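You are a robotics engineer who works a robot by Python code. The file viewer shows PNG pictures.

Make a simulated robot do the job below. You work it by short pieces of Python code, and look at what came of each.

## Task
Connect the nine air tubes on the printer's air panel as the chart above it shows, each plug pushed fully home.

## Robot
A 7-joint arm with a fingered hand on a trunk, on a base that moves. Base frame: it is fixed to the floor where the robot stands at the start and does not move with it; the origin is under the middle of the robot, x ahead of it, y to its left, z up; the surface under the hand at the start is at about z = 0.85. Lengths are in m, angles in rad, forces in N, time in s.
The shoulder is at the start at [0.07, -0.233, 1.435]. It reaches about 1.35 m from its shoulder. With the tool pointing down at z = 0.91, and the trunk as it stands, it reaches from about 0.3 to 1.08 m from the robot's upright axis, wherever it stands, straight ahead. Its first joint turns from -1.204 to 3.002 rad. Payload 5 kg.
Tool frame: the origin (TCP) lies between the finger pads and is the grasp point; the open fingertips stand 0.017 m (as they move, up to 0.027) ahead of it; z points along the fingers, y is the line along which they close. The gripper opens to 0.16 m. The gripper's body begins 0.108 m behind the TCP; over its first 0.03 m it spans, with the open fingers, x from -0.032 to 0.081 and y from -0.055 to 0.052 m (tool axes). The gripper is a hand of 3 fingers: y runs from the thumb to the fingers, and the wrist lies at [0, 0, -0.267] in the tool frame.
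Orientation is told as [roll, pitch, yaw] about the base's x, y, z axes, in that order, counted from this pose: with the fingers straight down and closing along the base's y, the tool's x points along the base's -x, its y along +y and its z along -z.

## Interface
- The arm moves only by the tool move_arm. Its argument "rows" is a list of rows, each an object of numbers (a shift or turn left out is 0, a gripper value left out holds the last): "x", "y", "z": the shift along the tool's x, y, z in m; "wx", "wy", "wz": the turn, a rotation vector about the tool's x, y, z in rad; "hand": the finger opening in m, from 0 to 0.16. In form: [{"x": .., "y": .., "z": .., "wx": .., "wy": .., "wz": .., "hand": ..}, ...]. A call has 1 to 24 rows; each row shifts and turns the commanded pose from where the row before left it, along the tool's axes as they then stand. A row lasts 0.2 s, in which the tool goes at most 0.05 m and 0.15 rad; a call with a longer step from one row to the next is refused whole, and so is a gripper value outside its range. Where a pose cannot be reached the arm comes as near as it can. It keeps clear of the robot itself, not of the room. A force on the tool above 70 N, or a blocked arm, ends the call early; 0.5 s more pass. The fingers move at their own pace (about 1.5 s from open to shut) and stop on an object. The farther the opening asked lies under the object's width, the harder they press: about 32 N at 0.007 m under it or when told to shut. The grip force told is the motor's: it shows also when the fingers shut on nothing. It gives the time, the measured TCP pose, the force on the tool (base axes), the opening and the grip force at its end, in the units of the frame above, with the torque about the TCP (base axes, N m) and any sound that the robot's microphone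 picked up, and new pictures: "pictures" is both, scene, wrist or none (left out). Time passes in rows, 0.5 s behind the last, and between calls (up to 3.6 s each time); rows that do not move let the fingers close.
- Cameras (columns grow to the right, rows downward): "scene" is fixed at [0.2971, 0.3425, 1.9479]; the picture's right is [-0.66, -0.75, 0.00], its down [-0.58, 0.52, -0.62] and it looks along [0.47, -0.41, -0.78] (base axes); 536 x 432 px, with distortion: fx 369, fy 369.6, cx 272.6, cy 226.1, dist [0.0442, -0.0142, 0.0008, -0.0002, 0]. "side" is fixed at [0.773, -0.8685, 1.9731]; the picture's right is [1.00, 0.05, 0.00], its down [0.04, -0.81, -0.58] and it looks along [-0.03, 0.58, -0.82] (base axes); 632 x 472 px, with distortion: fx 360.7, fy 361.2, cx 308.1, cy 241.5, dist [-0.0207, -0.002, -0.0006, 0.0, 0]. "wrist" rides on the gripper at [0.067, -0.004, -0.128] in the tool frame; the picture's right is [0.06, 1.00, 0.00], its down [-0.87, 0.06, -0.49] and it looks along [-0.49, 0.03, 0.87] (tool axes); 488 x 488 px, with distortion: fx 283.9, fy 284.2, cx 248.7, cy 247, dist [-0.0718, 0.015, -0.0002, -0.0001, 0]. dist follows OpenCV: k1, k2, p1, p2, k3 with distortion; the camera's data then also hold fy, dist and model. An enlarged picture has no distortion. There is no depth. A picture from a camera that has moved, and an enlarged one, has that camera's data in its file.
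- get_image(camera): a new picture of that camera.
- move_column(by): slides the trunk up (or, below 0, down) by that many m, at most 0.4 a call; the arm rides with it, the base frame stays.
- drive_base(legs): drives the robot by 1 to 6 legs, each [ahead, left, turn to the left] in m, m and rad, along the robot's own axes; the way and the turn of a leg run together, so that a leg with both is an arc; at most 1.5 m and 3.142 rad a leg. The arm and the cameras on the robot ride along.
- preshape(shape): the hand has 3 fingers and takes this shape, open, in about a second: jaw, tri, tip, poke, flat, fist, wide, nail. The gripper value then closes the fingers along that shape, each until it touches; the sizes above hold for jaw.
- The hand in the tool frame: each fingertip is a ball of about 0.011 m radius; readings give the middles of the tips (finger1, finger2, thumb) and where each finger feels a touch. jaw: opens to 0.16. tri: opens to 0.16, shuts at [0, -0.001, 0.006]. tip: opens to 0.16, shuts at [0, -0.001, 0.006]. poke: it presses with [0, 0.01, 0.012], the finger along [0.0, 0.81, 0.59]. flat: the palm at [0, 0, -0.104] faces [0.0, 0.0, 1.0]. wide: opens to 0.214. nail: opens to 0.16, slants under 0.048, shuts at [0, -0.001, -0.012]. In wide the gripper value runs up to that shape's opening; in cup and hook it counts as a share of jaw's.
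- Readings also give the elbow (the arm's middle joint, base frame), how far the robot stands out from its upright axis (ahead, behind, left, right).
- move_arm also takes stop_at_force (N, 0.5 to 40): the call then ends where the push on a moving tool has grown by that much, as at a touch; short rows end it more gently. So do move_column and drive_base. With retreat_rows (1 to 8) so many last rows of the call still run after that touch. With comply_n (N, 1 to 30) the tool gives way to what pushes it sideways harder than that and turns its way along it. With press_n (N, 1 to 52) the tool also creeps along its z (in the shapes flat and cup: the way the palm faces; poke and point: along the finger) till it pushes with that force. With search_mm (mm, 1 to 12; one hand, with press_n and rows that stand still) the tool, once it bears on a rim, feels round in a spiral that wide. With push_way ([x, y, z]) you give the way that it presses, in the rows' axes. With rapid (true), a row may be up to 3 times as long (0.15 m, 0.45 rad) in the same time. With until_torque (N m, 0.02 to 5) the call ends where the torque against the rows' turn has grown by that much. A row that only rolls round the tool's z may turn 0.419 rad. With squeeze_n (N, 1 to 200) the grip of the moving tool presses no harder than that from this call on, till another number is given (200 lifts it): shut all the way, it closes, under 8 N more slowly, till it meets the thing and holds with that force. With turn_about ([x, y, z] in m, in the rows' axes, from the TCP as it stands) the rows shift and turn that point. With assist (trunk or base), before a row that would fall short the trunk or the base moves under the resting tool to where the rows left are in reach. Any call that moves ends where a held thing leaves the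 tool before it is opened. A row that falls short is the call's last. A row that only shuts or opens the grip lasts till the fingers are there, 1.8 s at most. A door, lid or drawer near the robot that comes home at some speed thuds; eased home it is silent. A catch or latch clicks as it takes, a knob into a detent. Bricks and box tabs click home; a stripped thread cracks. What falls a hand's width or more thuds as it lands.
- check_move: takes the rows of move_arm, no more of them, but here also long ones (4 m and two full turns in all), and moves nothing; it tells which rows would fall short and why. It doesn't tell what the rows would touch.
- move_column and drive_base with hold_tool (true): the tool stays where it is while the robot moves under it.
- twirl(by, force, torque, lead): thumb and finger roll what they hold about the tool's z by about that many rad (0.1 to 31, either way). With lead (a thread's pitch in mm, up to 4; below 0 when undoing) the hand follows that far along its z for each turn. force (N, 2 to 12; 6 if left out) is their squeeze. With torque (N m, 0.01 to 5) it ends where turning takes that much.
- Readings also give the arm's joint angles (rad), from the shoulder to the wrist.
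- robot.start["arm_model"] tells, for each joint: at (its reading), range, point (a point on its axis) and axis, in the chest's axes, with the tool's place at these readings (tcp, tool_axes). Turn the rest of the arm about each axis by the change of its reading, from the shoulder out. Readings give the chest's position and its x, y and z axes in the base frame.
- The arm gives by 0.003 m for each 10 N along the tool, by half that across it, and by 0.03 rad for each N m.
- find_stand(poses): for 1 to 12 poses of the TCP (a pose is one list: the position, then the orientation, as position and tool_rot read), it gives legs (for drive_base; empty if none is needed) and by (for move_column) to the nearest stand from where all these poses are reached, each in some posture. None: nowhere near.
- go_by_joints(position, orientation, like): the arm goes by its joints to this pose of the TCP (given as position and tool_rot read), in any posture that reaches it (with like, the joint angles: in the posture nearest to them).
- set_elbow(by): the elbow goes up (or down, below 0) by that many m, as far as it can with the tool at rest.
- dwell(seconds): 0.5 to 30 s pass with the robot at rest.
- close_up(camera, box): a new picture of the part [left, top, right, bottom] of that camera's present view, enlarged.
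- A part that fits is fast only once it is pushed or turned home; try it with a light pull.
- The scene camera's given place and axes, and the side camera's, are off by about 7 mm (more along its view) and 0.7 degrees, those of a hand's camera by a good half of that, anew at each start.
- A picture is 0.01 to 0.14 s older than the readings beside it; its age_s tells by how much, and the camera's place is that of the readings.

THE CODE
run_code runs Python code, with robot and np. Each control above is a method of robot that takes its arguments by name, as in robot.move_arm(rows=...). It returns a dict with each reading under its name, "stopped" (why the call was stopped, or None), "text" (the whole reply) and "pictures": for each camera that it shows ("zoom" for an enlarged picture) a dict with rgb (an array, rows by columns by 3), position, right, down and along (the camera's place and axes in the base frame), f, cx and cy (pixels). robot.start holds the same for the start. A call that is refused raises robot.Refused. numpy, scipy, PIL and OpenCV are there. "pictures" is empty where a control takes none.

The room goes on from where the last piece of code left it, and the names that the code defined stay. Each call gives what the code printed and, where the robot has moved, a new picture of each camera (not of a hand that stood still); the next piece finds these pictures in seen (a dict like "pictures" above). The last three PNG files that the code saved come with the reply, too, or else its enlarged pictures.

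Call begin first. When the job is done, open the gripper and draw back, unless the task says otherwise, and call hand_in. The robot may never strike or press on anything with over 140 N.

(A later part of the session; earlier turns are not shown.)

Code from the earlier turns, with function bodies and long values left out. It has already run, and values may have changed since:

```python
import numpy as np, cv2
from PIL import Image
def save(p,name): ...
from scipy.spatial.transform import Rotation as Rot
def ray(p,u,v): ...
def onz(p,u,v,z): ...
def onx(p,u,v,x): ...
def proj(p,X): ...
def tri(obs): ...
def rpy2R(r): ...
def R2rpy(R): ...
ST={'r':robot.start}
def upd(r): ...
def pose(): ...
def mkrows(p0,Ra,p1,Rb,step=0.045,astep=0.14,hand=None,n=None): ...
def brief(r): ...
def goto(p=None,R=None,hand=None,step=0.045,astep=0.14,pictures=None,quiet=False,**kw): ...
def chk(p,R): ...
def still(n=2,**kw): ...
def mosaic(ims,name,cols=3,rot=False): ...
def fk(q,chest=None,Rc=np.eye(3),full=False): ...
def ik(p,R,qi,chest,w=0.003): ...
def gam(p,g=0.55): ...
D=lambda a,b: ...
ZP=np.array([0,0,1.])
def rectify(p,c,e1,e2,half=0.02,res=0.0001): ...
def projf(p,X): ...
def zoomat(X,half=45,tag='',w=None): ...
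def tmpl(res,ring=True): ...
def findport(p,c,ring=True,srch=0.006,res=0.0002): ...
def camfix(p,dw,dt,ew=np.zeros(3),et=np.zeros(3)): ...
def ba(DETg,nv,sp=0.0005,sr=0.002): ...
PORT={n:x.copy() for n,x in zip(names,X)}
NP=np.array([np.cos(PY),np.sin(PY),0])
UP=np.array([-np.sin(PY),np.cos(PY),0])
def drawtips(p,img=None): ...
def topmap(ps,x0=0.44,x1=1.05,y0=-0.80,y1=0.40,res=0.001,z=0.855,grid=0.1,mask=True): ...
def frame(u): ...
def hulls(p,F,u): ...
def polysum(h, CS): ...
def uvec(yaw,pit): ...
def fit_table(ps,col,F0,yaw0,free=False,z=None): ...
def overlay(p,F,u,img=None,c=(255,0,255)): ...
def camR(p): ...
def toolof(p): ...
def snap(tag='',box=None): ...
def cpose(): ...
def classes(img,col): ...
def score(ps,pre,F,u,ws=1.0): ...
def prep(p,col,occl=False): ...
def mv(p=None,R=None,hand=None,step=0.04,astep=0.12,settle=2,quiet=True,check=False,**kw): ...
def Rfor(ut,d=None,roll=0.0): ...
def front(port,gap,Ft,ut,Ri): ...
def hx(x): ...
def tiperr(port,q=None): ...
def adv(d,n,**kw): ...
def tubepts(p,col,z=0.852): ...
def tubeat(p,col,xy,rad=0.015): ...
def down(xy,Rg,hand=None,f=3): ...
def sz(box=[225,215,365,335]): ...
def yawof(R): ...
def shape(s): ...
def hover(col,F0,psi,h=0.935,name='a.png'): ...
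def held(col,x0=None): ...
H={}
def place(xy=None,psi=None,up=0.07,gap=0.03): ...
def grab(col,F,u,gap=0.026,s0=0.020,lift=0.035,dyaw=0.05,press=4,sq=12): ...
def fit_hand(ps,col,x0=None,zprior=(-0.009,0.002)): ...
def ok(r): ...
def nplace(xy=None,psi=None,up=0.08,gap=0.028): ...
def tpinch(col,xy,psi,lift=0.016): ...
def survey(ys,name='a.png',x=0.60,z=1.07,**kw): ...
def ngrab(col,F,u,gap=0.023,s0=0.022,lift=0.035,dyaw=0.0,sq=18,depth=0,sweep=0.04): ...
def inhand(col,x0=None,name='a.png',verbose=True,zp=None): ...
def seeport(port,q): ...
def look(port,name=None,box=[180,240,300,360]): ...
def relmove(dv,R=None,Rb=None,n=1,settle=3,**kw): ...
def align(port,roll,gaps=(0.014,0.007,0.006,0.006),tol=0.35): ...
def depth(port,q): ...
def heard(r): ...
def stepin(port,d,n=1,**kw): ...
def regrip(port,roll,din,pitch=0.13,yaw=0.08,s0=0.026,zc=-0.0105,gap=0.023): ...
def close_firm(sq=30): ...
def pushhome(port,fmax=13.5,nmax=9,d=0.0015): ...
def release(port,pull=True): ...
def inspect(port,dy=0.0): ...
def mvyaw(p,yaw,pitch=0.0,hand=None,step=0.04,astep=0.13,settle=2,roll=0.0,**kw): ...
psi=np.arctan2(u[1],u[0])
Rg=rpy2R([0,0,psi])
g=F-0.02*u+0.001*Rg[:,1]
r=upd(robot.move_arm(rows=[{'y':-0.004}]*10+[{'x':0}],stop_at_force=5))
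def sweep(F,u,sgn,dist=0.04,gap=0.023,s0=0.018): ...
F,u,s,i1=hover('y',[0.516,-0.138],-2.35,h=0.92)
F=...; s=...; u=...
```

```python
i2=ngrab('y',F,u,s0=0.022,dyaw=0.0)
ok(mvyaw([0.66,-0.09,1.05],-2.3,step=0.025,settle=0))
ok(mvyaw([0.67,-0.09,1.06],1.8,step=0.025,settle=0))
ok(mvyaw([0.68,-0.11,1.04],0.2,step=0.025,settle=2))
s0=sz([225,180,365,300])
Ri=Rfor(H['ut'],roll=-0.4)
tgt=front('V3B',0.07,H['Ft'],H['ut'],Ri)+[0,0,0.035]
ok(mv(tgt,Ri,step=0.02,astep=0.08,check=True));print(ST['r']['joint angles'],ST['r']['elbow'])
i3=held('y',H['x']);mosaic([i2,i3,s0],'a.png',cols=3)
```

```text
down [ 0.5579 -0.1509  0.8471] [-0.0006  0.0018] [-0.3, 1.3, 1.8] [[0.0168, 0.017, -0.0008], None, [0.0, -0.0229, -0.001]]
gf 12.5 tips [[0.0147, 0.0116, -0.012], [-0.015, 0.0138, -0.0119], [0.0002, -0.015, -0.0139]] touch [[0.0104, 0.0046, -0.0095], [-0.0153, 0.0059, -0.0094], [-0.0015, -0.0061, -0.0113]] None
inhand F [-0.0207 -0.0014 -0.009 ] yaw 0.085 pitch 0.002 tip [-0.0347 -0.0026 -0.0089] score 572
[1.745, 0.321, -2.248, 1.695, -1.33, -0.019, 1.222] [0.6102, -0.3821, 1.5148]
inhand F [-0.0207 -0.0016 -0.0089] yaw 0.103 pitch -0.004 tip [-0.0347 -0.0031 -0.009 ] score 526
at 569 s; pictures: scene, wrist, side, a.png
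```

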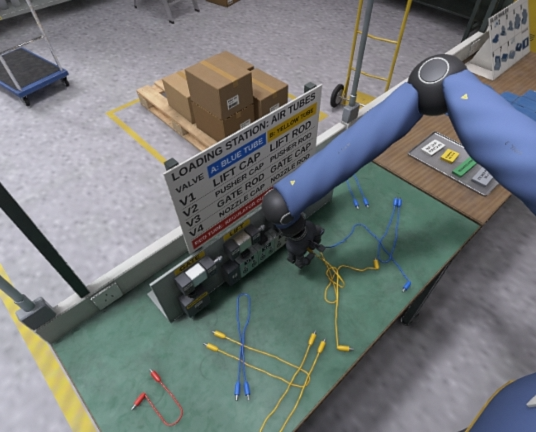

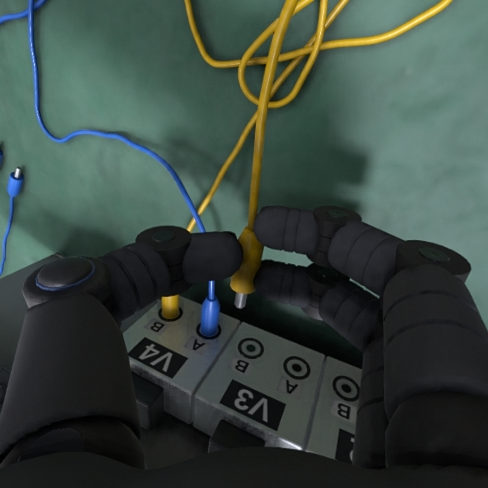

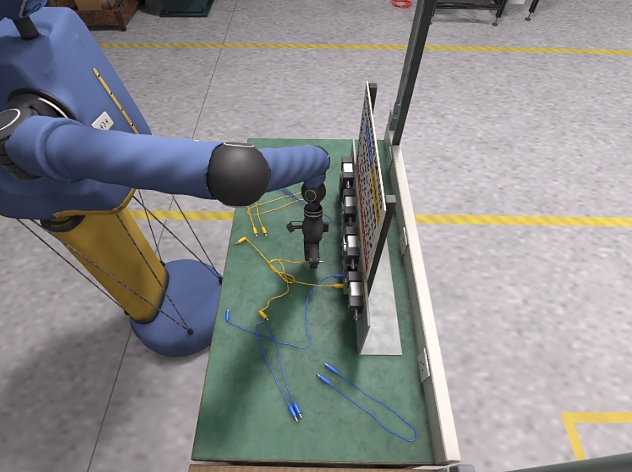

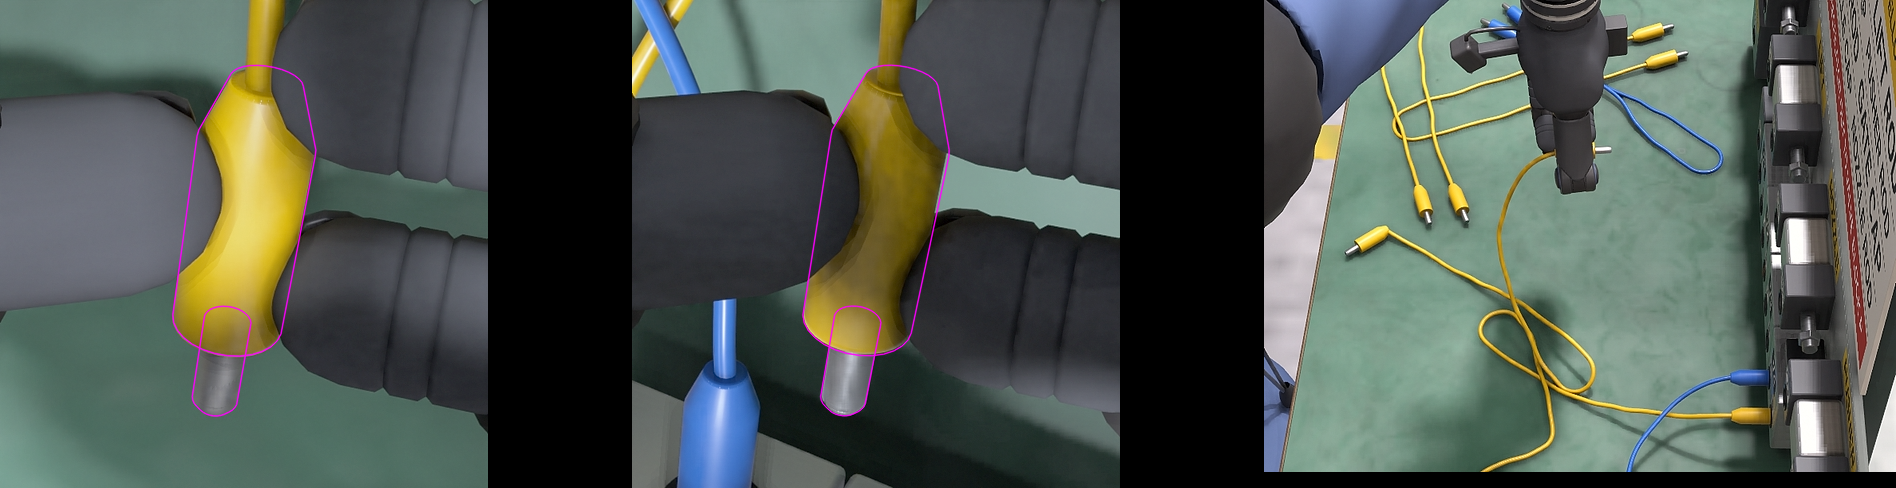

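```python
def start(port,roll):
    i1=align(port,roll);e0=H['e'][0]
    r,img,e,f=stepin(port,0.004-e0,n=int((0.004-e0)/0.001),stop_at_force=4)
    k=0
    while 2.5<e[0]<7 and f<7 and k<3 and abs(r['wrist_torque'][1])<0.15:
        r,img,e,f=stepin(port,0.002);k+=1
    return [i1,img],e,f
ims,e,f=start('V3B',-0.4);mosaic(ims,'a.png',cols=2)
```

```text
tip [-16.72   1.1    0.82] off [ 0.4 -1.2  0.8] sc 0.91 dir [1.    0.003 0.001] [-0.45, 0.23, 0.02]
tip [-14.17  -0.    -0.71] off [-0.4 -0.7 -0.3] sc 0.91 dir [ 1.    -0.006 -0.   ] [-0.16, -0.17, -0.41]
tip [-7.53 -0.07 -1.29] off [-0.3 -0.6 -0.1] sc 0.79 dir [ 1.     0.001 -0.002] [-0.17, -0.03, -0.49]
tip [-6.37 -1.19  0.41] off [-0.4 -0.7 -0.2] sc 0.74 dir [ 1.     0.001 -0.002] [-0.32, 0.27, -0.08]
tip [-4.64  0.12  0.59] off [-0.6 -0.2 -0.5] sc 0.73 dir [1.    0.001 0.002] [-0.08, 0.25, -0.01]
d [3.6 0.6 0.7] F [-3.35, -0.24, -0.53] T [-0.03, -0.15, 0.04] gf 17.5 stopped in row 10: []
at 579 s; pictures: scene, wrist, side, a.png
```

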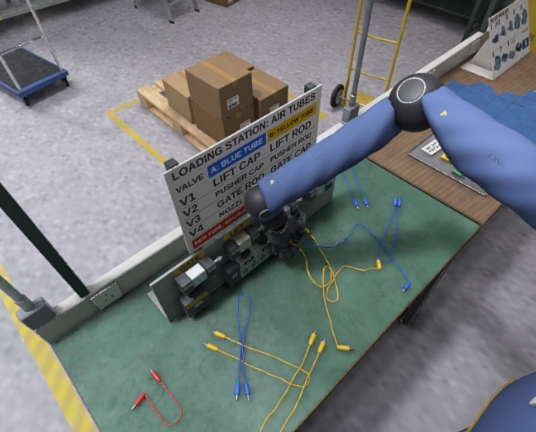

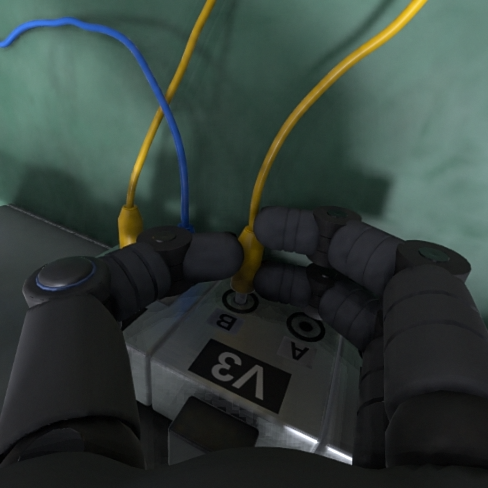

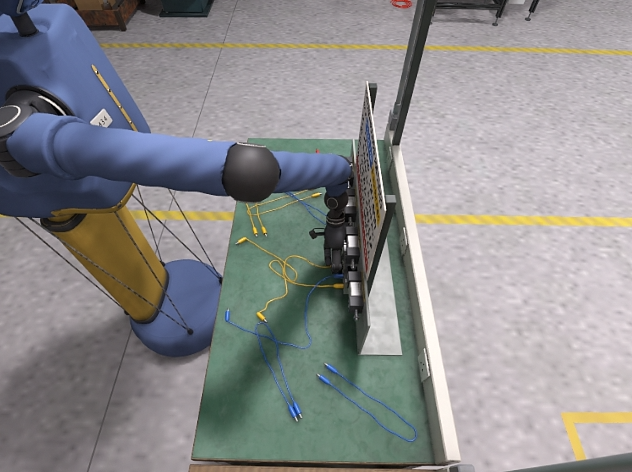

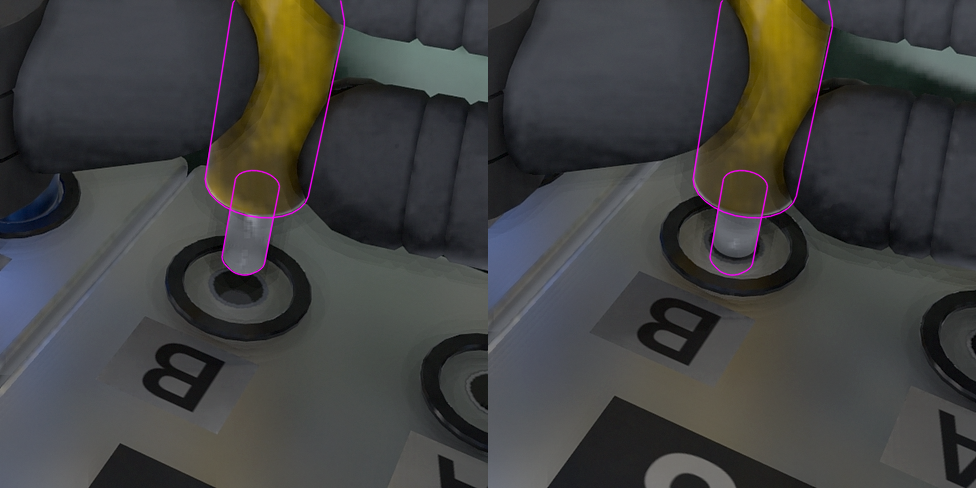

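```python
def tiltpush(port,ang,d):
    p0,Ra=cpose();Rw=Rot.from_rotvec(-ang*UP).as_matrix();c=PORT[port]
    dv=c+Rw@(p0-c)-p0+NP*d
    r=relmove(dv,Ra,Rw@Ra,n=4);q,img=look(port);e=depth(port,q);print('tilt d',e.round(1),r.get('mean force'),r['wrist_torque']);return img,e
i1,e=tiltpush('V3B',0.045,0.003)
mosaic([i1],'a.png',cols=1)
```

```text
tilt d [6.7 1.7 2.4] [-3.23, -0.03, 0.18] [0.02, -0.02, 0.02]
at 580 s; pictures: scene, wrist, side, a.png
```

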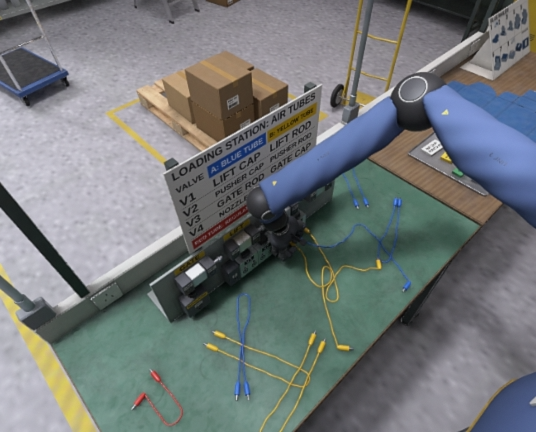

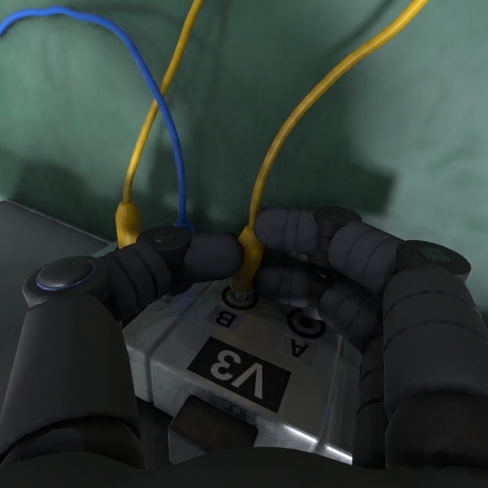

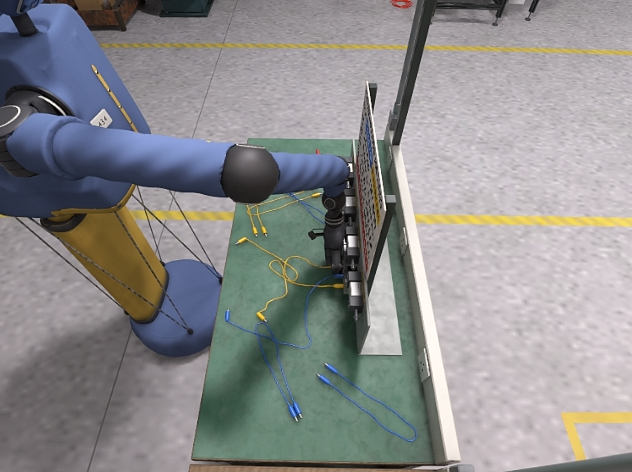

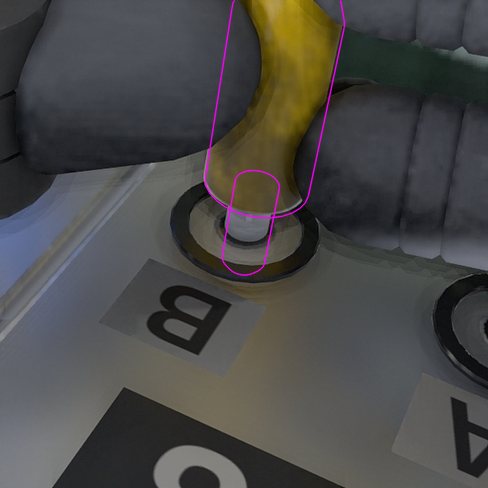

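```python
relmove(-NP*0.0007,settle=1)
i1=regrip('V3B',-0.4,0.0065);Image.fromarray(i1).save('a.png')
```

```text
regrip pose [ 5.7  0.  -1.7] [-0.07, 0.28, 0.14] None
at 584 s; pictures: scene, wrist, side, a.png
```

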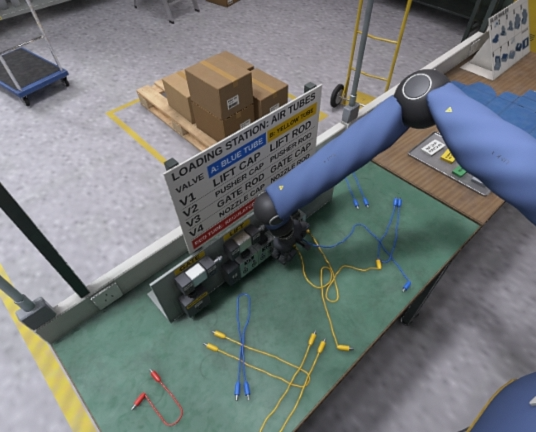

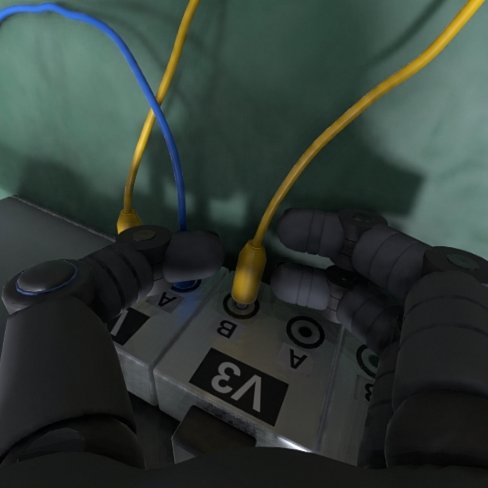

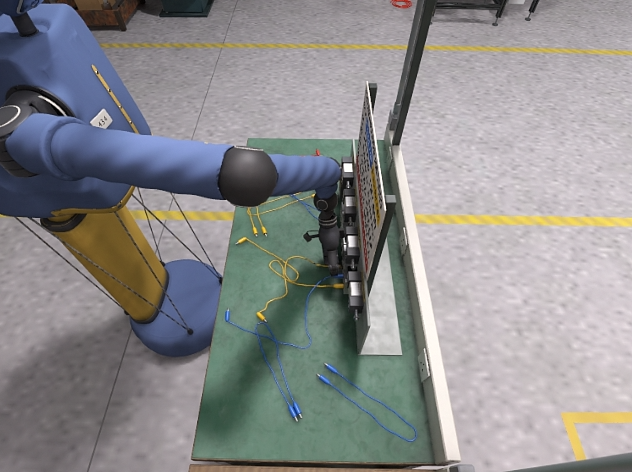

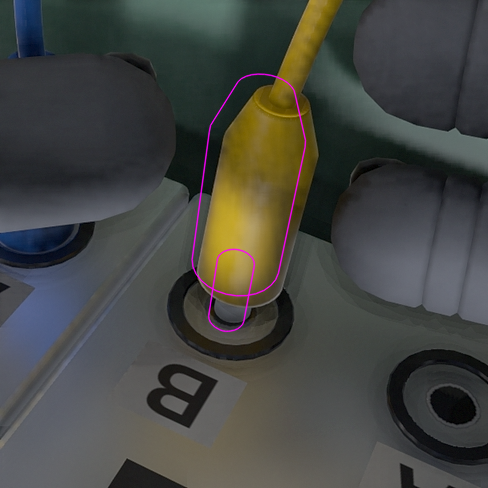

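```python
relmove(NP*0.0015+ZP*0.0007,settle=1)
close_firm()
sn,ims,f=pushhome('V3B',nmax=12);print(sn,ST['r'].get('touch'))
if sn:
    i1=release('V3B');i2=inspect('V3B');mosaic([ims[-1],i1,i2],'a.png')
else: mosaic(ims[-6:],'a.png')
```

```text
closed [-0.15, 0.28, 0.11] [0.01, -0.02, -0.03] 21.0 [[0.0152, 0.0062, -0.0113], [-0.0159, 0.0144, -0.0137], [-0.0005, -0.0154, -0.0136]] [[0.0055, 0.0049, -0.0106], [-0.0132, 0.0065, -0.0098], [-0.0019, -0.006, -0.0122]]
d [ 5.8 -1.3 -0.6] F [-2.83, 0.78, 0.94] T [-0.02, -0.04, 0.04] gf 30.2  []
d [7.8 0.5 1. ] F [-6.68, 0.94, 1.46] T [-0.01, -0.09, 0.06] gf 30.3  []
d [ 7.6  0.3 -0.8] F [-7.7, 0.78, 1.08] T [-0.01, -0.09, 0.08] gf 30.1  []
d [ 9.8 -0.3 -1.6] F [-11.23, 0.9, 0.93] T [0.03, -0.13, 0.07] gf 29.9  []
d [10.  -0.4 -1.9] F [-11.5, 1.04, 2.32] T [-0.02, -0.16, 0.12] gf 29.8  []
d [11.3 -0.4  0.3] F [-14.61, 0.63, 3.2] T [0.01, -0.15, 0.14] gf 30.2  []
d [13.8  0.5 -0.2] F [-12.32, 1.23, 2.79] T [-0.03, -0.12, 0.13] gf 30.5  ['heard: snap']
d [13.9  0.5 -0.2] F [-12.97, 1.69, 2.29] T [-0.01, -0.13, 0.14] gf 30.7  []
d [14.3  0.1 -0.1] F [-16.91, 1.07, 1.59] T [0.02, -0.14, 0.15] gf 30.3  []
True [[0.0071, 0.0052, -0.011], [-0.0136, 0.006, -0.0114], [-0.0007, -0.0042, -0.0118]]
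d [13.8  0.1 -0. ] F [-5.45, 1.14, 2.29] T [-0.04, -0.05, 0.09] gf 29.7  []
d [14.7 -0.7  2. ] F [-1.52, 0.98, 1.78] T [-0.03, -0.03, 0.07] gf 30.2  []
d [14.4 -0.4  1.6] F [3.51, 0.07, 2.75] T [0.01, 0.0, -0.02] gf 29.9  []
at 605 s; pictures: scene, wrist, side, a.png
```

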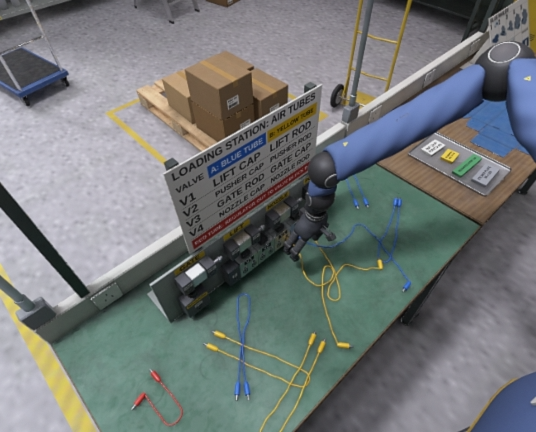

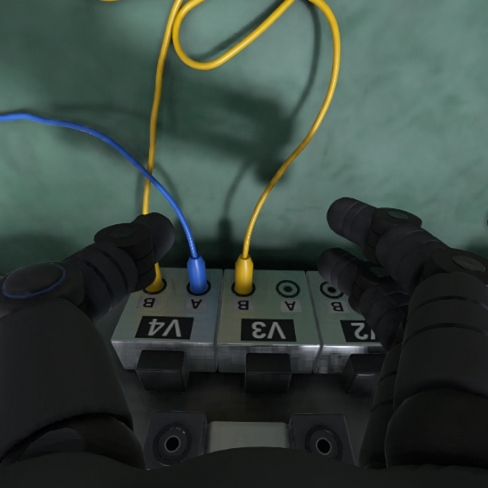

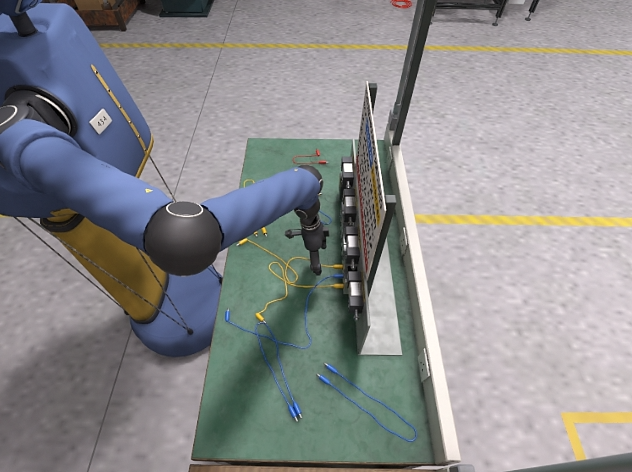

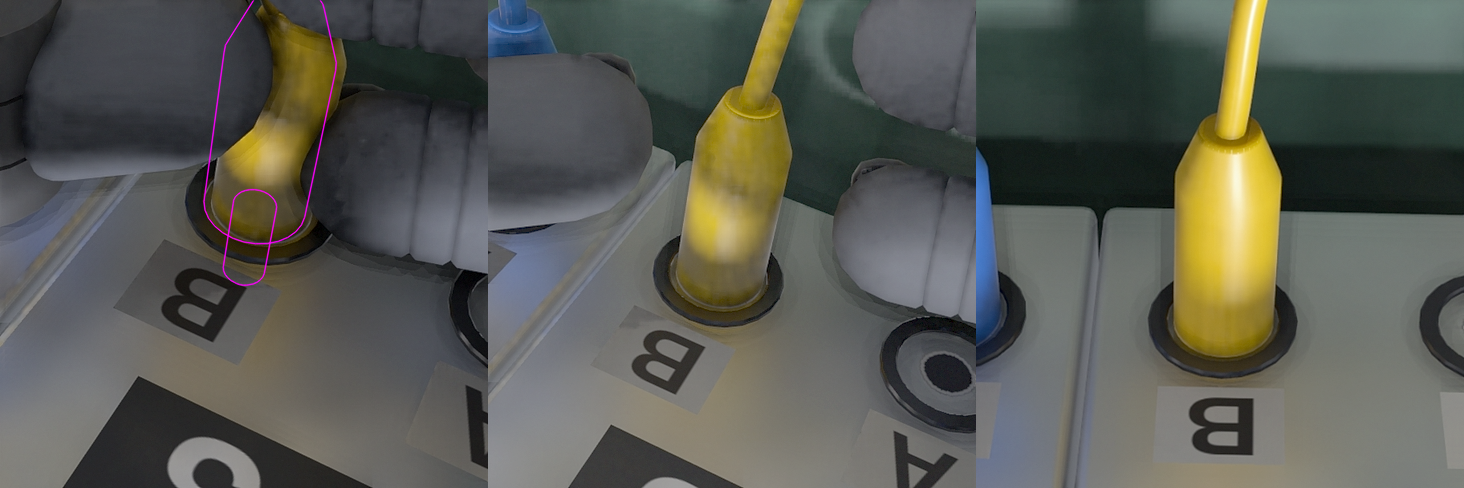

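```python
ms=survey([-0.3,-0.05,0.18],'b.png',y0=-0.55,y1=0.45)
F,u,s,i1=hover('b',[0.583,0.237],2.35,h=0.93)
print(ST['r']['joint angles'])
```

```text
plug [0.5828 0.24   0.8565] psi 2.375 score 360
[1.817, -0.155, -2.175, 1.761, -0.895, 0.12, -0.466]
at 616 s; pictures: scene, wrist, side, b.png, a.png
```

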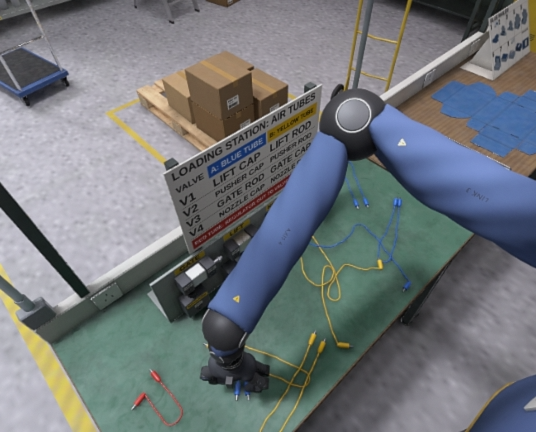

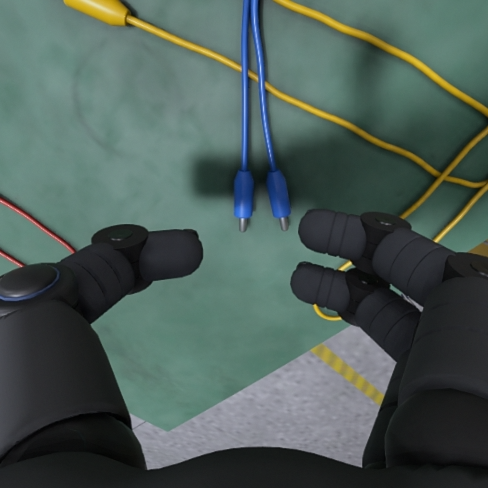

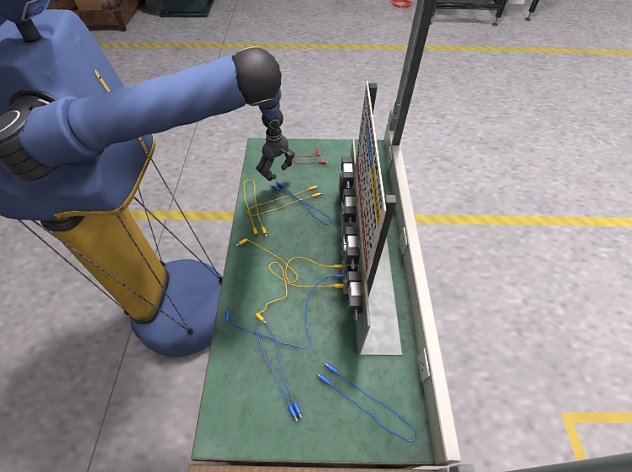

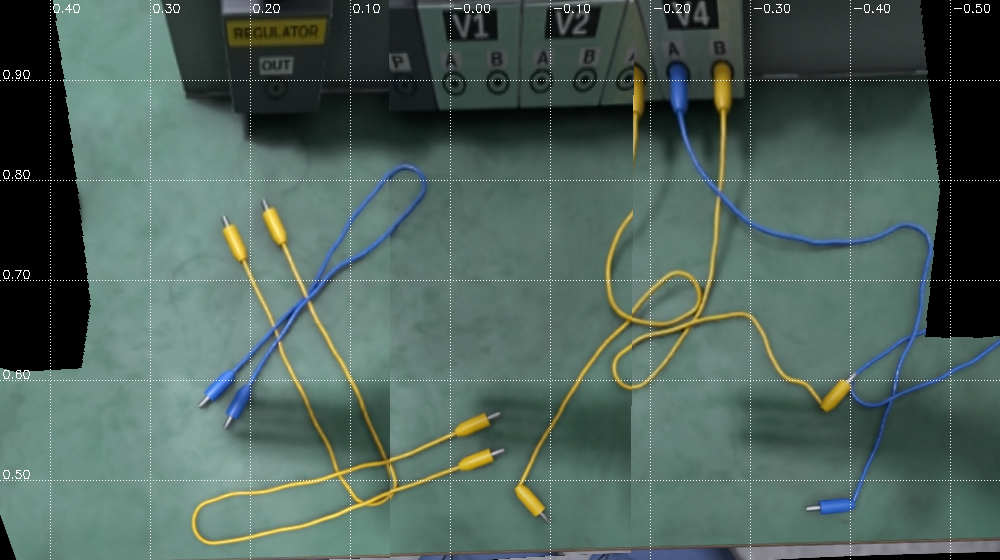

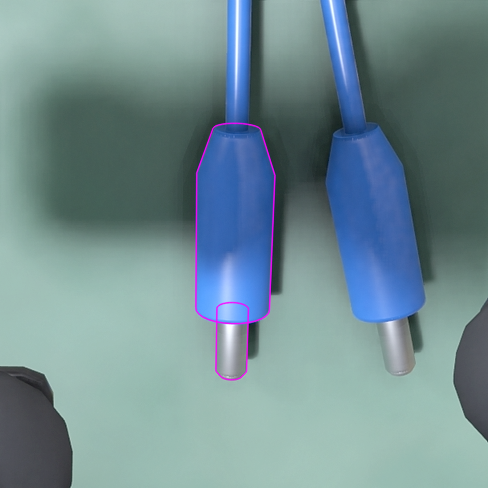

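```python
def part(mid,psi,dist=0.05,gap=0.07):
    shape('jaw')
    Rg=rpy2R([0,0,psi])@Rot.from_rotvec([-0.1,0,0]).as_matrix()
    r=upd(robot.move_arm(rows=[{'hand':gap},{'x':0}]));th=np.array(r['fingertips'][2])
    def at(z): return np.array([mid[0],mid[1],z])-Rg@th
    ok(mv(at(0.90),Rg,step=0.02));ok(mv(at(0.882),Rg,step=0.01))
    r=mv(at(0.8645),Rg,step=0.002,stop_at_force=4,quiet=False);print(r.get('touch'))
    img=gam(snap('x'))
    p0,Ra=cpose();y=rpy2R([0,0,psi])[:,1]
    r=mv(p0-y*dist,step=0.005,stop_at_force=5,quiet=False)
    p0,Ra=cpose();mv(p0+y*0.004+[0,0,0.05],step=0.015,settle=0)
    return img
y=rpy2R([0,0,2.42])[:,1];mid=F-0.015*u+0.0125*y
i1=part(mid,2.42)
mvyaw([0.60,0.22,0.97],2.4,hand=0.08,settle=2);m=snap('map');mosaic([i1,topmap([m],x0=0.48,x1=0.75,y0=0.08,y1=0.38,res=0.0006,grid=0.05)],'a.png',cols=2)
```

```text
t 624.0 p [0.5551, 0.1829, 0.8796] rot [0.093, -0.001, 2.419] F [0.8, 0.8, 3.2] gap 0.0694 gf 0.1 stop stopped in row 9: the force on the tool changed by as much as was asked; the commanded pose now lies on the row's line, as far along as the tool got
[None, None, [0.0007, -0.0408, 0.0126]]
t 627.4 p [0.5883, 0.2183, 0.878] rot [0.096, -0.001, 2.418] F [0.5, 0.6, 0.1] gap 0.0693 gf 0.1 stop None
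at 630 s; pictures: scene, wrist, side, a.png
```

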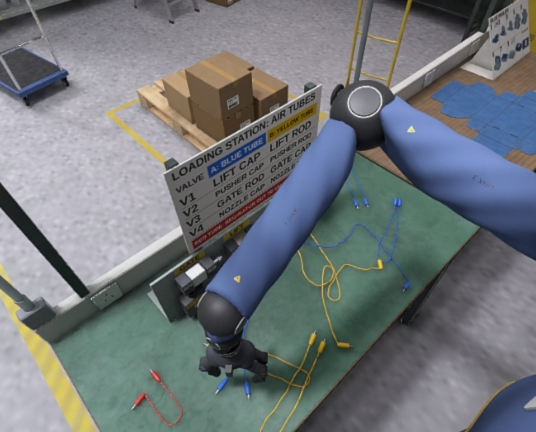

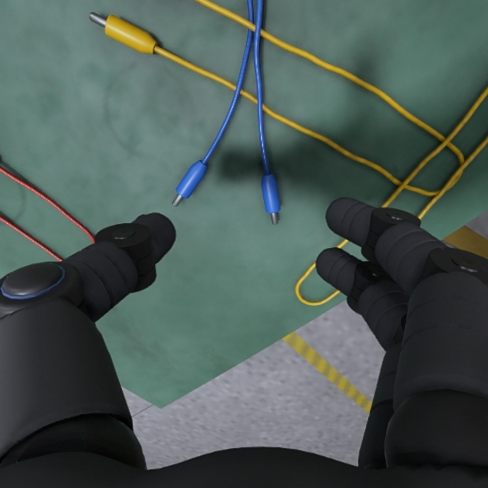

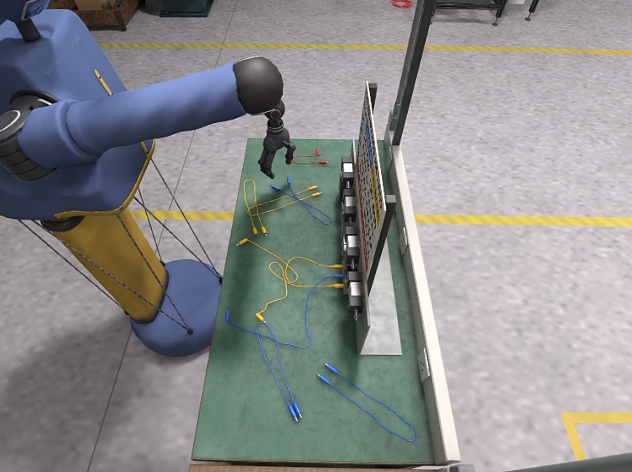

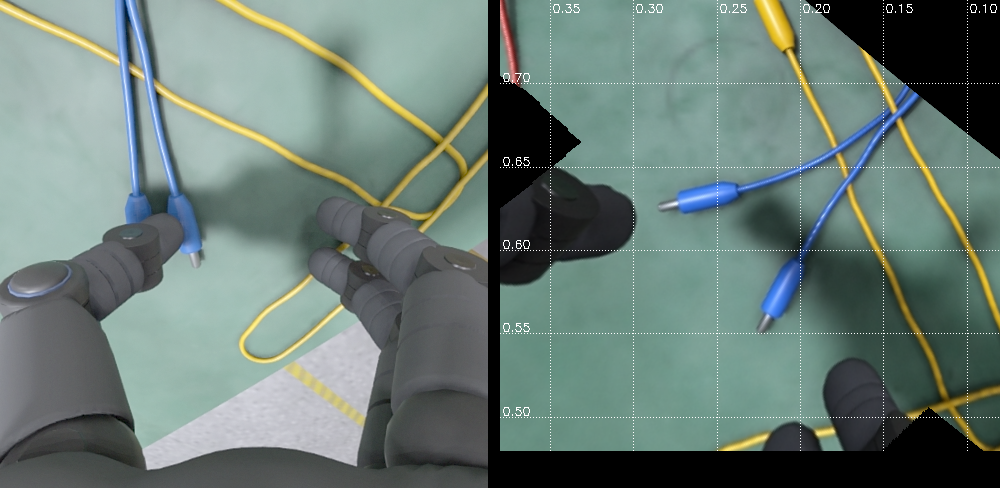

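```python
def wrow(R,v): 
    d=R.T@np.array(v,float);return dict(x=float(d[0]),y=float(d[1]),z=float(d[2]))
def ngrab(col,F,u,gap=0.023,s0=0.024,lift=0.035,dyaw=0.0,sq=22,depth=0,sweep=0.04,pitch=0.1):
    psi=np.arctan2(u[1],u[0]);Rg=rpy2R([0,-pitch,psi+dyaw]);g=F-s0*u-Rg@np.array([0,0.0005,-0.008])
    mv([g[0],g[1],0.885],Rg,hand=gap,step=0.02,settle=2)
    mv([g[0],g[1],0.868],Rg,step=0.01,settle=1)
    upd(robot.move_arm(rows=[wrow(Rg,[0,0,-0.002])]*12,stop_at_force=3))
    r=upd(robot.move_arm(rows=[{'x':0}]*4,press_n=3.5));pz_=cpose()[0]
    tc=r.get('touch') or [None]*3
    print('down',pz_,(pz_-g)[:2],r['force'],tc)
    far=[t[1] for t in tc if t and abs(t[1])>0.03]
    if far and 0.8525<pz_[2]<0.861 and depth<2:
        sgn=-np.sign(far[0]);print('sweep first')
        n=8;ok(upd(robot.move_arm(rows=[{'z':-0.0018}]+[{'y':float(sgn*sweep/n)}]*n+[{'x':0}]+[{'y':float(-sgn*0.003)}]+[{'z':-0.01}]*2)))
        F2,u2,s,img=hover(col,F+Rg[:,1]*sgn*(sweep-0.012),psi,h=0.91,name=None)
        if s<250: raise RuntimeError('lost plug')
        return ngrab(col,F2,u2,gap,s0,lift,dyaw,sq,depth+1,sweep*0.6,pitch)
    if pz_[2]>0.8545: raise RuntimeError('not down')
    r=upd(robot.move_arm(rows=[{'hand':0.0}]+[{'x':0}]*3,squeeze_n=5,press_n=3.5))
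    r=ok(upd(robot.move_arm(rows=[wrow(Rg,[0,0,0.004])]*3)))
    r=ok(upd(robot.move_arm(rows=[{'hand':0.0}]+[{'x':0}]*3+[wrow(Rg,[0,0,0.008])]*int(round((lift-0.012)/0.008))+[{'x':0}]*2,squeeze_n=sq)))
    print('gf',r['grip_force'],'tips',r['fingertips'],'touch',r.get('touch'),r['stopped'])
    return held(col)
shape('nail')
F,u,s,i1=hover('b',[0.564,0.219],2.6,h=0.92)
if s>250:
    i2=ngrab('b',F,u);mosaic([i1,i2],'a.png',cols=2)
```

```text
plug [0.5636 0.2164 0.8565] psi 2.645 score 382
down [0.5828 0.2054 0.85  ] [-0.0015 -0.0004] [-0.5, -0.9, 3.4] [[0.0213, 0.0146, -0.0023], None, None]
gf 15.8 tips [[0.0159, 0.01, -0.012], [-0.0148, 0.0128, -0.012], [0.0005, -0.0151, -0.0136]] touch [[0.0099, 0.0028, -0.01], [-0.0148, 0.0051, -0.0104], [-0.0001, -0.0072, -0.011]] None
inhand F [-0.0216 -0.0012 -0.0073] yaw 0.048 pitch 0.087 tip [-0.0356 -0.0019 -0.006 ] score 487
at 645 s; pictures: scene, wrist, side, a.png
```

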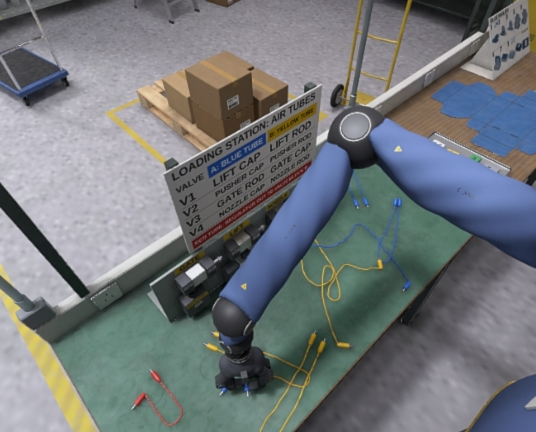

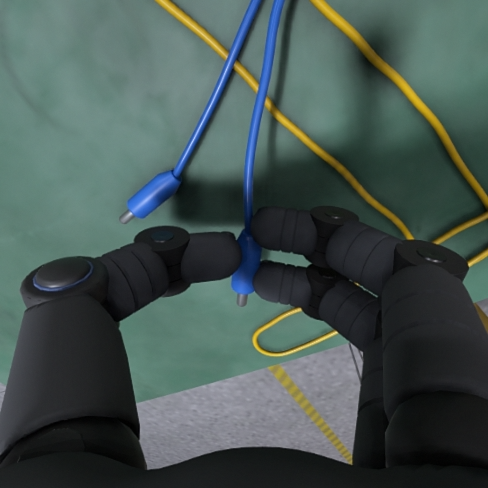

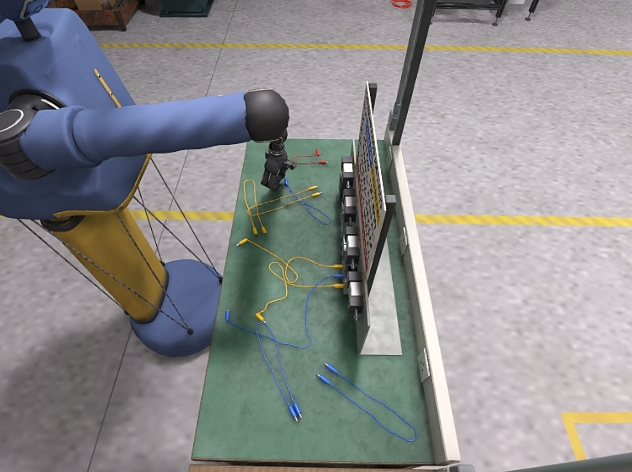

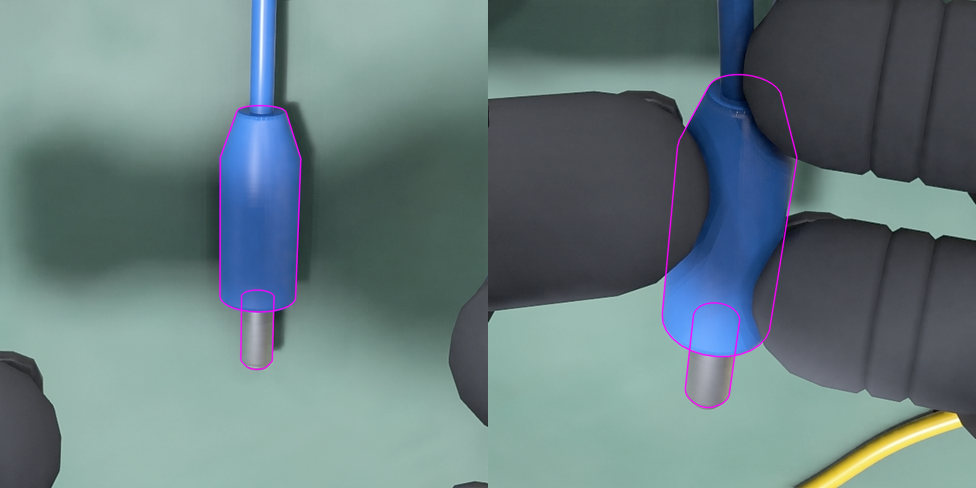

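```python
ok(mvyaw([0.66,0.12,1.05],2.0,step=0.025,settle=0))
ok(mvyaw([0.68,0.0,1.08],0.3,step=0.025,settle=0))
ok(mvyaw([0.64,-0.24,1.0],-0.5,step=0.025,settle=2))
s0=sz([225,160,365,300])
Ri=Rfor(H['ut'],roll=-0.4)
tgt=front('V3A',0.07,H['Ft'],H['ut'],Ri)+[0,0,0.04]
ok(mv(tgt,Ri,step=0.02,astep=0.08,check=True));print(ST['r']['joint angles'],ST['r']['elbow'])
i3=held('b',H['x']);mosaic([i3,s0],'a.png',cols=2)
```

```text
[1.761, 0.265, -2.248, 1.735, -1.309, -0.068, 1.34] [0.6145, -0.3517, 1.5155]
inhand F [-0.0183 -0.0025 -0.0149] yaw 0.130 pitch -0.342 tip [-0.0314 -0.0042 -0.0196] score 481
at 656 s; pictures: scene, wrist, side, a.png
```

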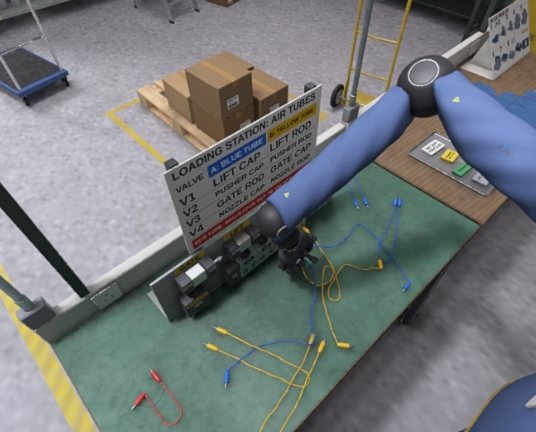

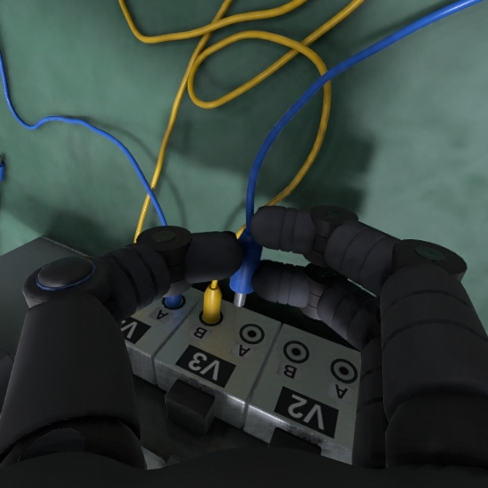

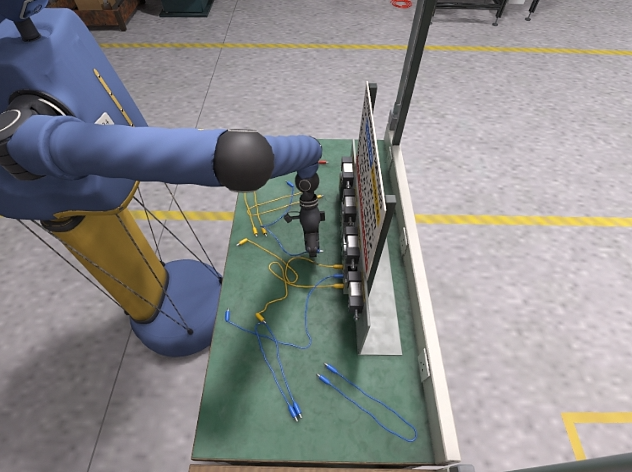

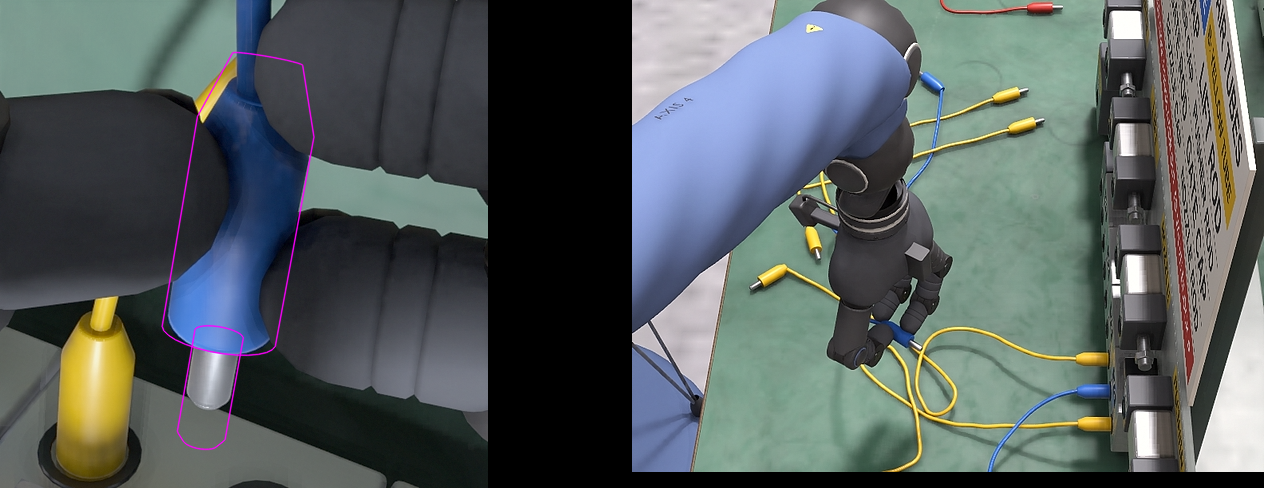

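```python
relmove(-NP*0.04,n=3,settle=2)
i3=held('b',np.array([-21.6,-1.2,-7.3,2.4,4.3]))
if abs(H['x'][4]/50-0.08)<0.07:
    ims,e,f=start('V3A',-0.4);mosaic([i3]+ims,'a.png',cols=3)
else: mosaic([i3],'a.png',cols=1)
```

```text
inhand F [-0.0209 -0.002  -0.0082] yaw 0.109 pitch 0.041 tip [-0.0348 -0.0035 -0.0076] score 457
tip [-14.7    0.35   1.9 ] off [-0.6 -0.1 -0.6] sc 0.90 dir [ 1.     0.001 -0.001] [0.42, -0.09, -0.23]
tip [-15.38  -0.14   0.9 ] off [ 0.5 -0.7  0.7] sc 0.91 dir [ 1.     0.002 -0.001] [-0.21, 0.33, -0.19]
tip [-7.15  0.05 -0.52] off [-1.  -2.4 -0.4] sc 0.71 dir [1.    0.002 0.   ] [0.0, -0.25, -0.03]
tip [-5.28  1.1   1.12] off None sc 0.68 dir [ 1.    -0.007 -0.001] [0.0, 0.4, -0.56]
tip [-7.54 -0.62 -1.36] off [-0.2 -1.2  0.1] sc 0.72 dir [ 1.     0.001 -0.003] [-0.09, 0.32, -0.35]
d [-2.5 -1.  -0.9] F [-1.2, -0.1, -1.0] T [0.01, 0.02, 0.0] gf 19.7 stopped in row 7:  []
at 669 s; pictures: scene, wrist, side, a.png
```

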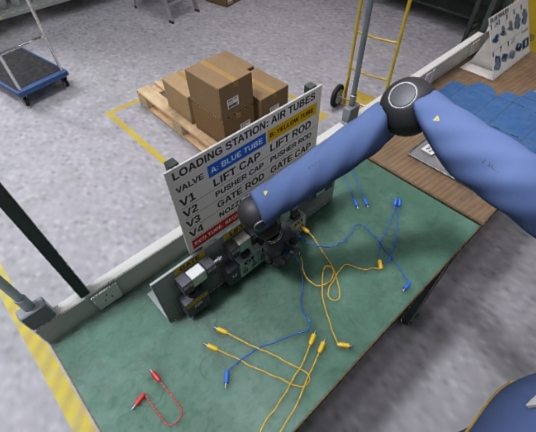

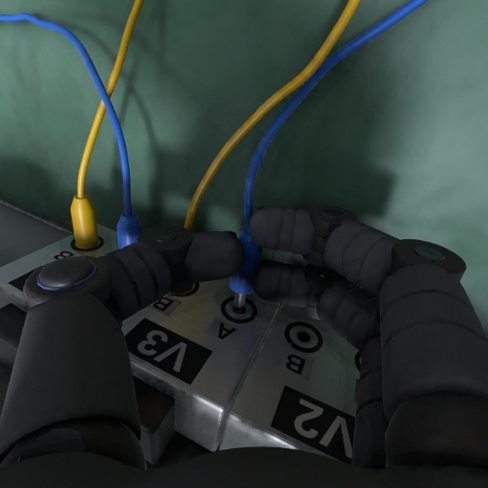

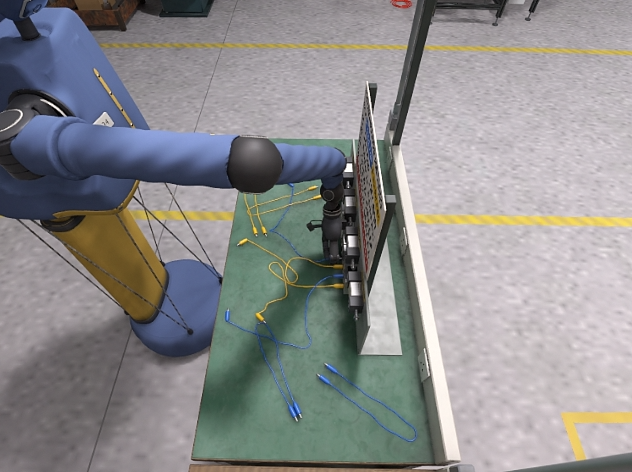

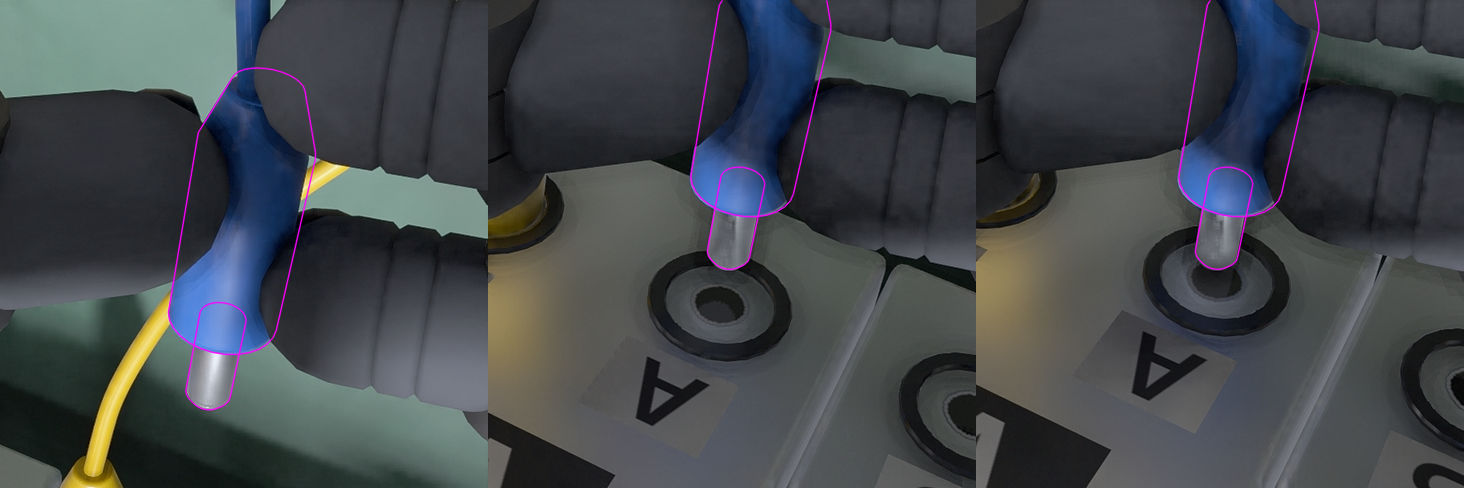

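```python
print(ST['r']['text'])
ims=[]
for k in range(3):
    r,img,e,f=stepin('V3A',0.001);ims.append(img);print(r.get('touch'))
    if f>4: break
mosaic(ims,'a.png')
```

```text
clock: 668.4
position: [0.8207, -0.168, 0.8905]
tool_rot: [-0.401, 0.007, 0.144]
force: [-1.2, -0.1, -1.0]
wrist_torque: [0.01, 0.02, 0.0]
finger_gap: 0.001
grip_force: 19.7
shape: nail
fingertips: [[0.0147, 0.0098, -0.0104], [-0.0142, 0.0116, -0.0107], [-0.0003, -0.0149, -0.0128]]
touch: [[0.0101, 0.0035, -0.0073], [-0.014, 0.0056, -0.0077], [-0.0023, -0.0059, -0.0081]]
joint angles: [1.689, 0.209, -2.276, 1.48, -1.267, 0.002, 1.114]
elbow: [0.6235, -0.322, 1.4804]
joints allow a turn about the tool's z of: [1.92, -4.189]
trunk travel left (down, up): [-0.829, 0.111]
robot x, y, heading: [-0.0044, -0.0013, 0.002]
stands out: [0.867, 0.28, 0.28, 0.421]
chest position: [0.0073, -0.0044, 1.4381]
chest axes: [[1.0, 0.0, -0.0053], [0.0, 1.0, 0.0025], [0.0053, -0.0025, 1.0]]
stopped in row 7: the force on the tool changed by as much as was asked; the commanded pose now lies on the row's line, as far along as the tool got
d [-2.8 -0.9 -1.4] F [-6.24, -0.18, 0.73] T [0.01, -0.07, 0.01] gf 22.0  []
[[0.0103, 0.0024, -0.0073], [-0.0124, 0.0056, -0.0065], [-0.0032, -0.0061, -0.006]]
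at 674 s; pictures: scene, wrist, side, a.png
```

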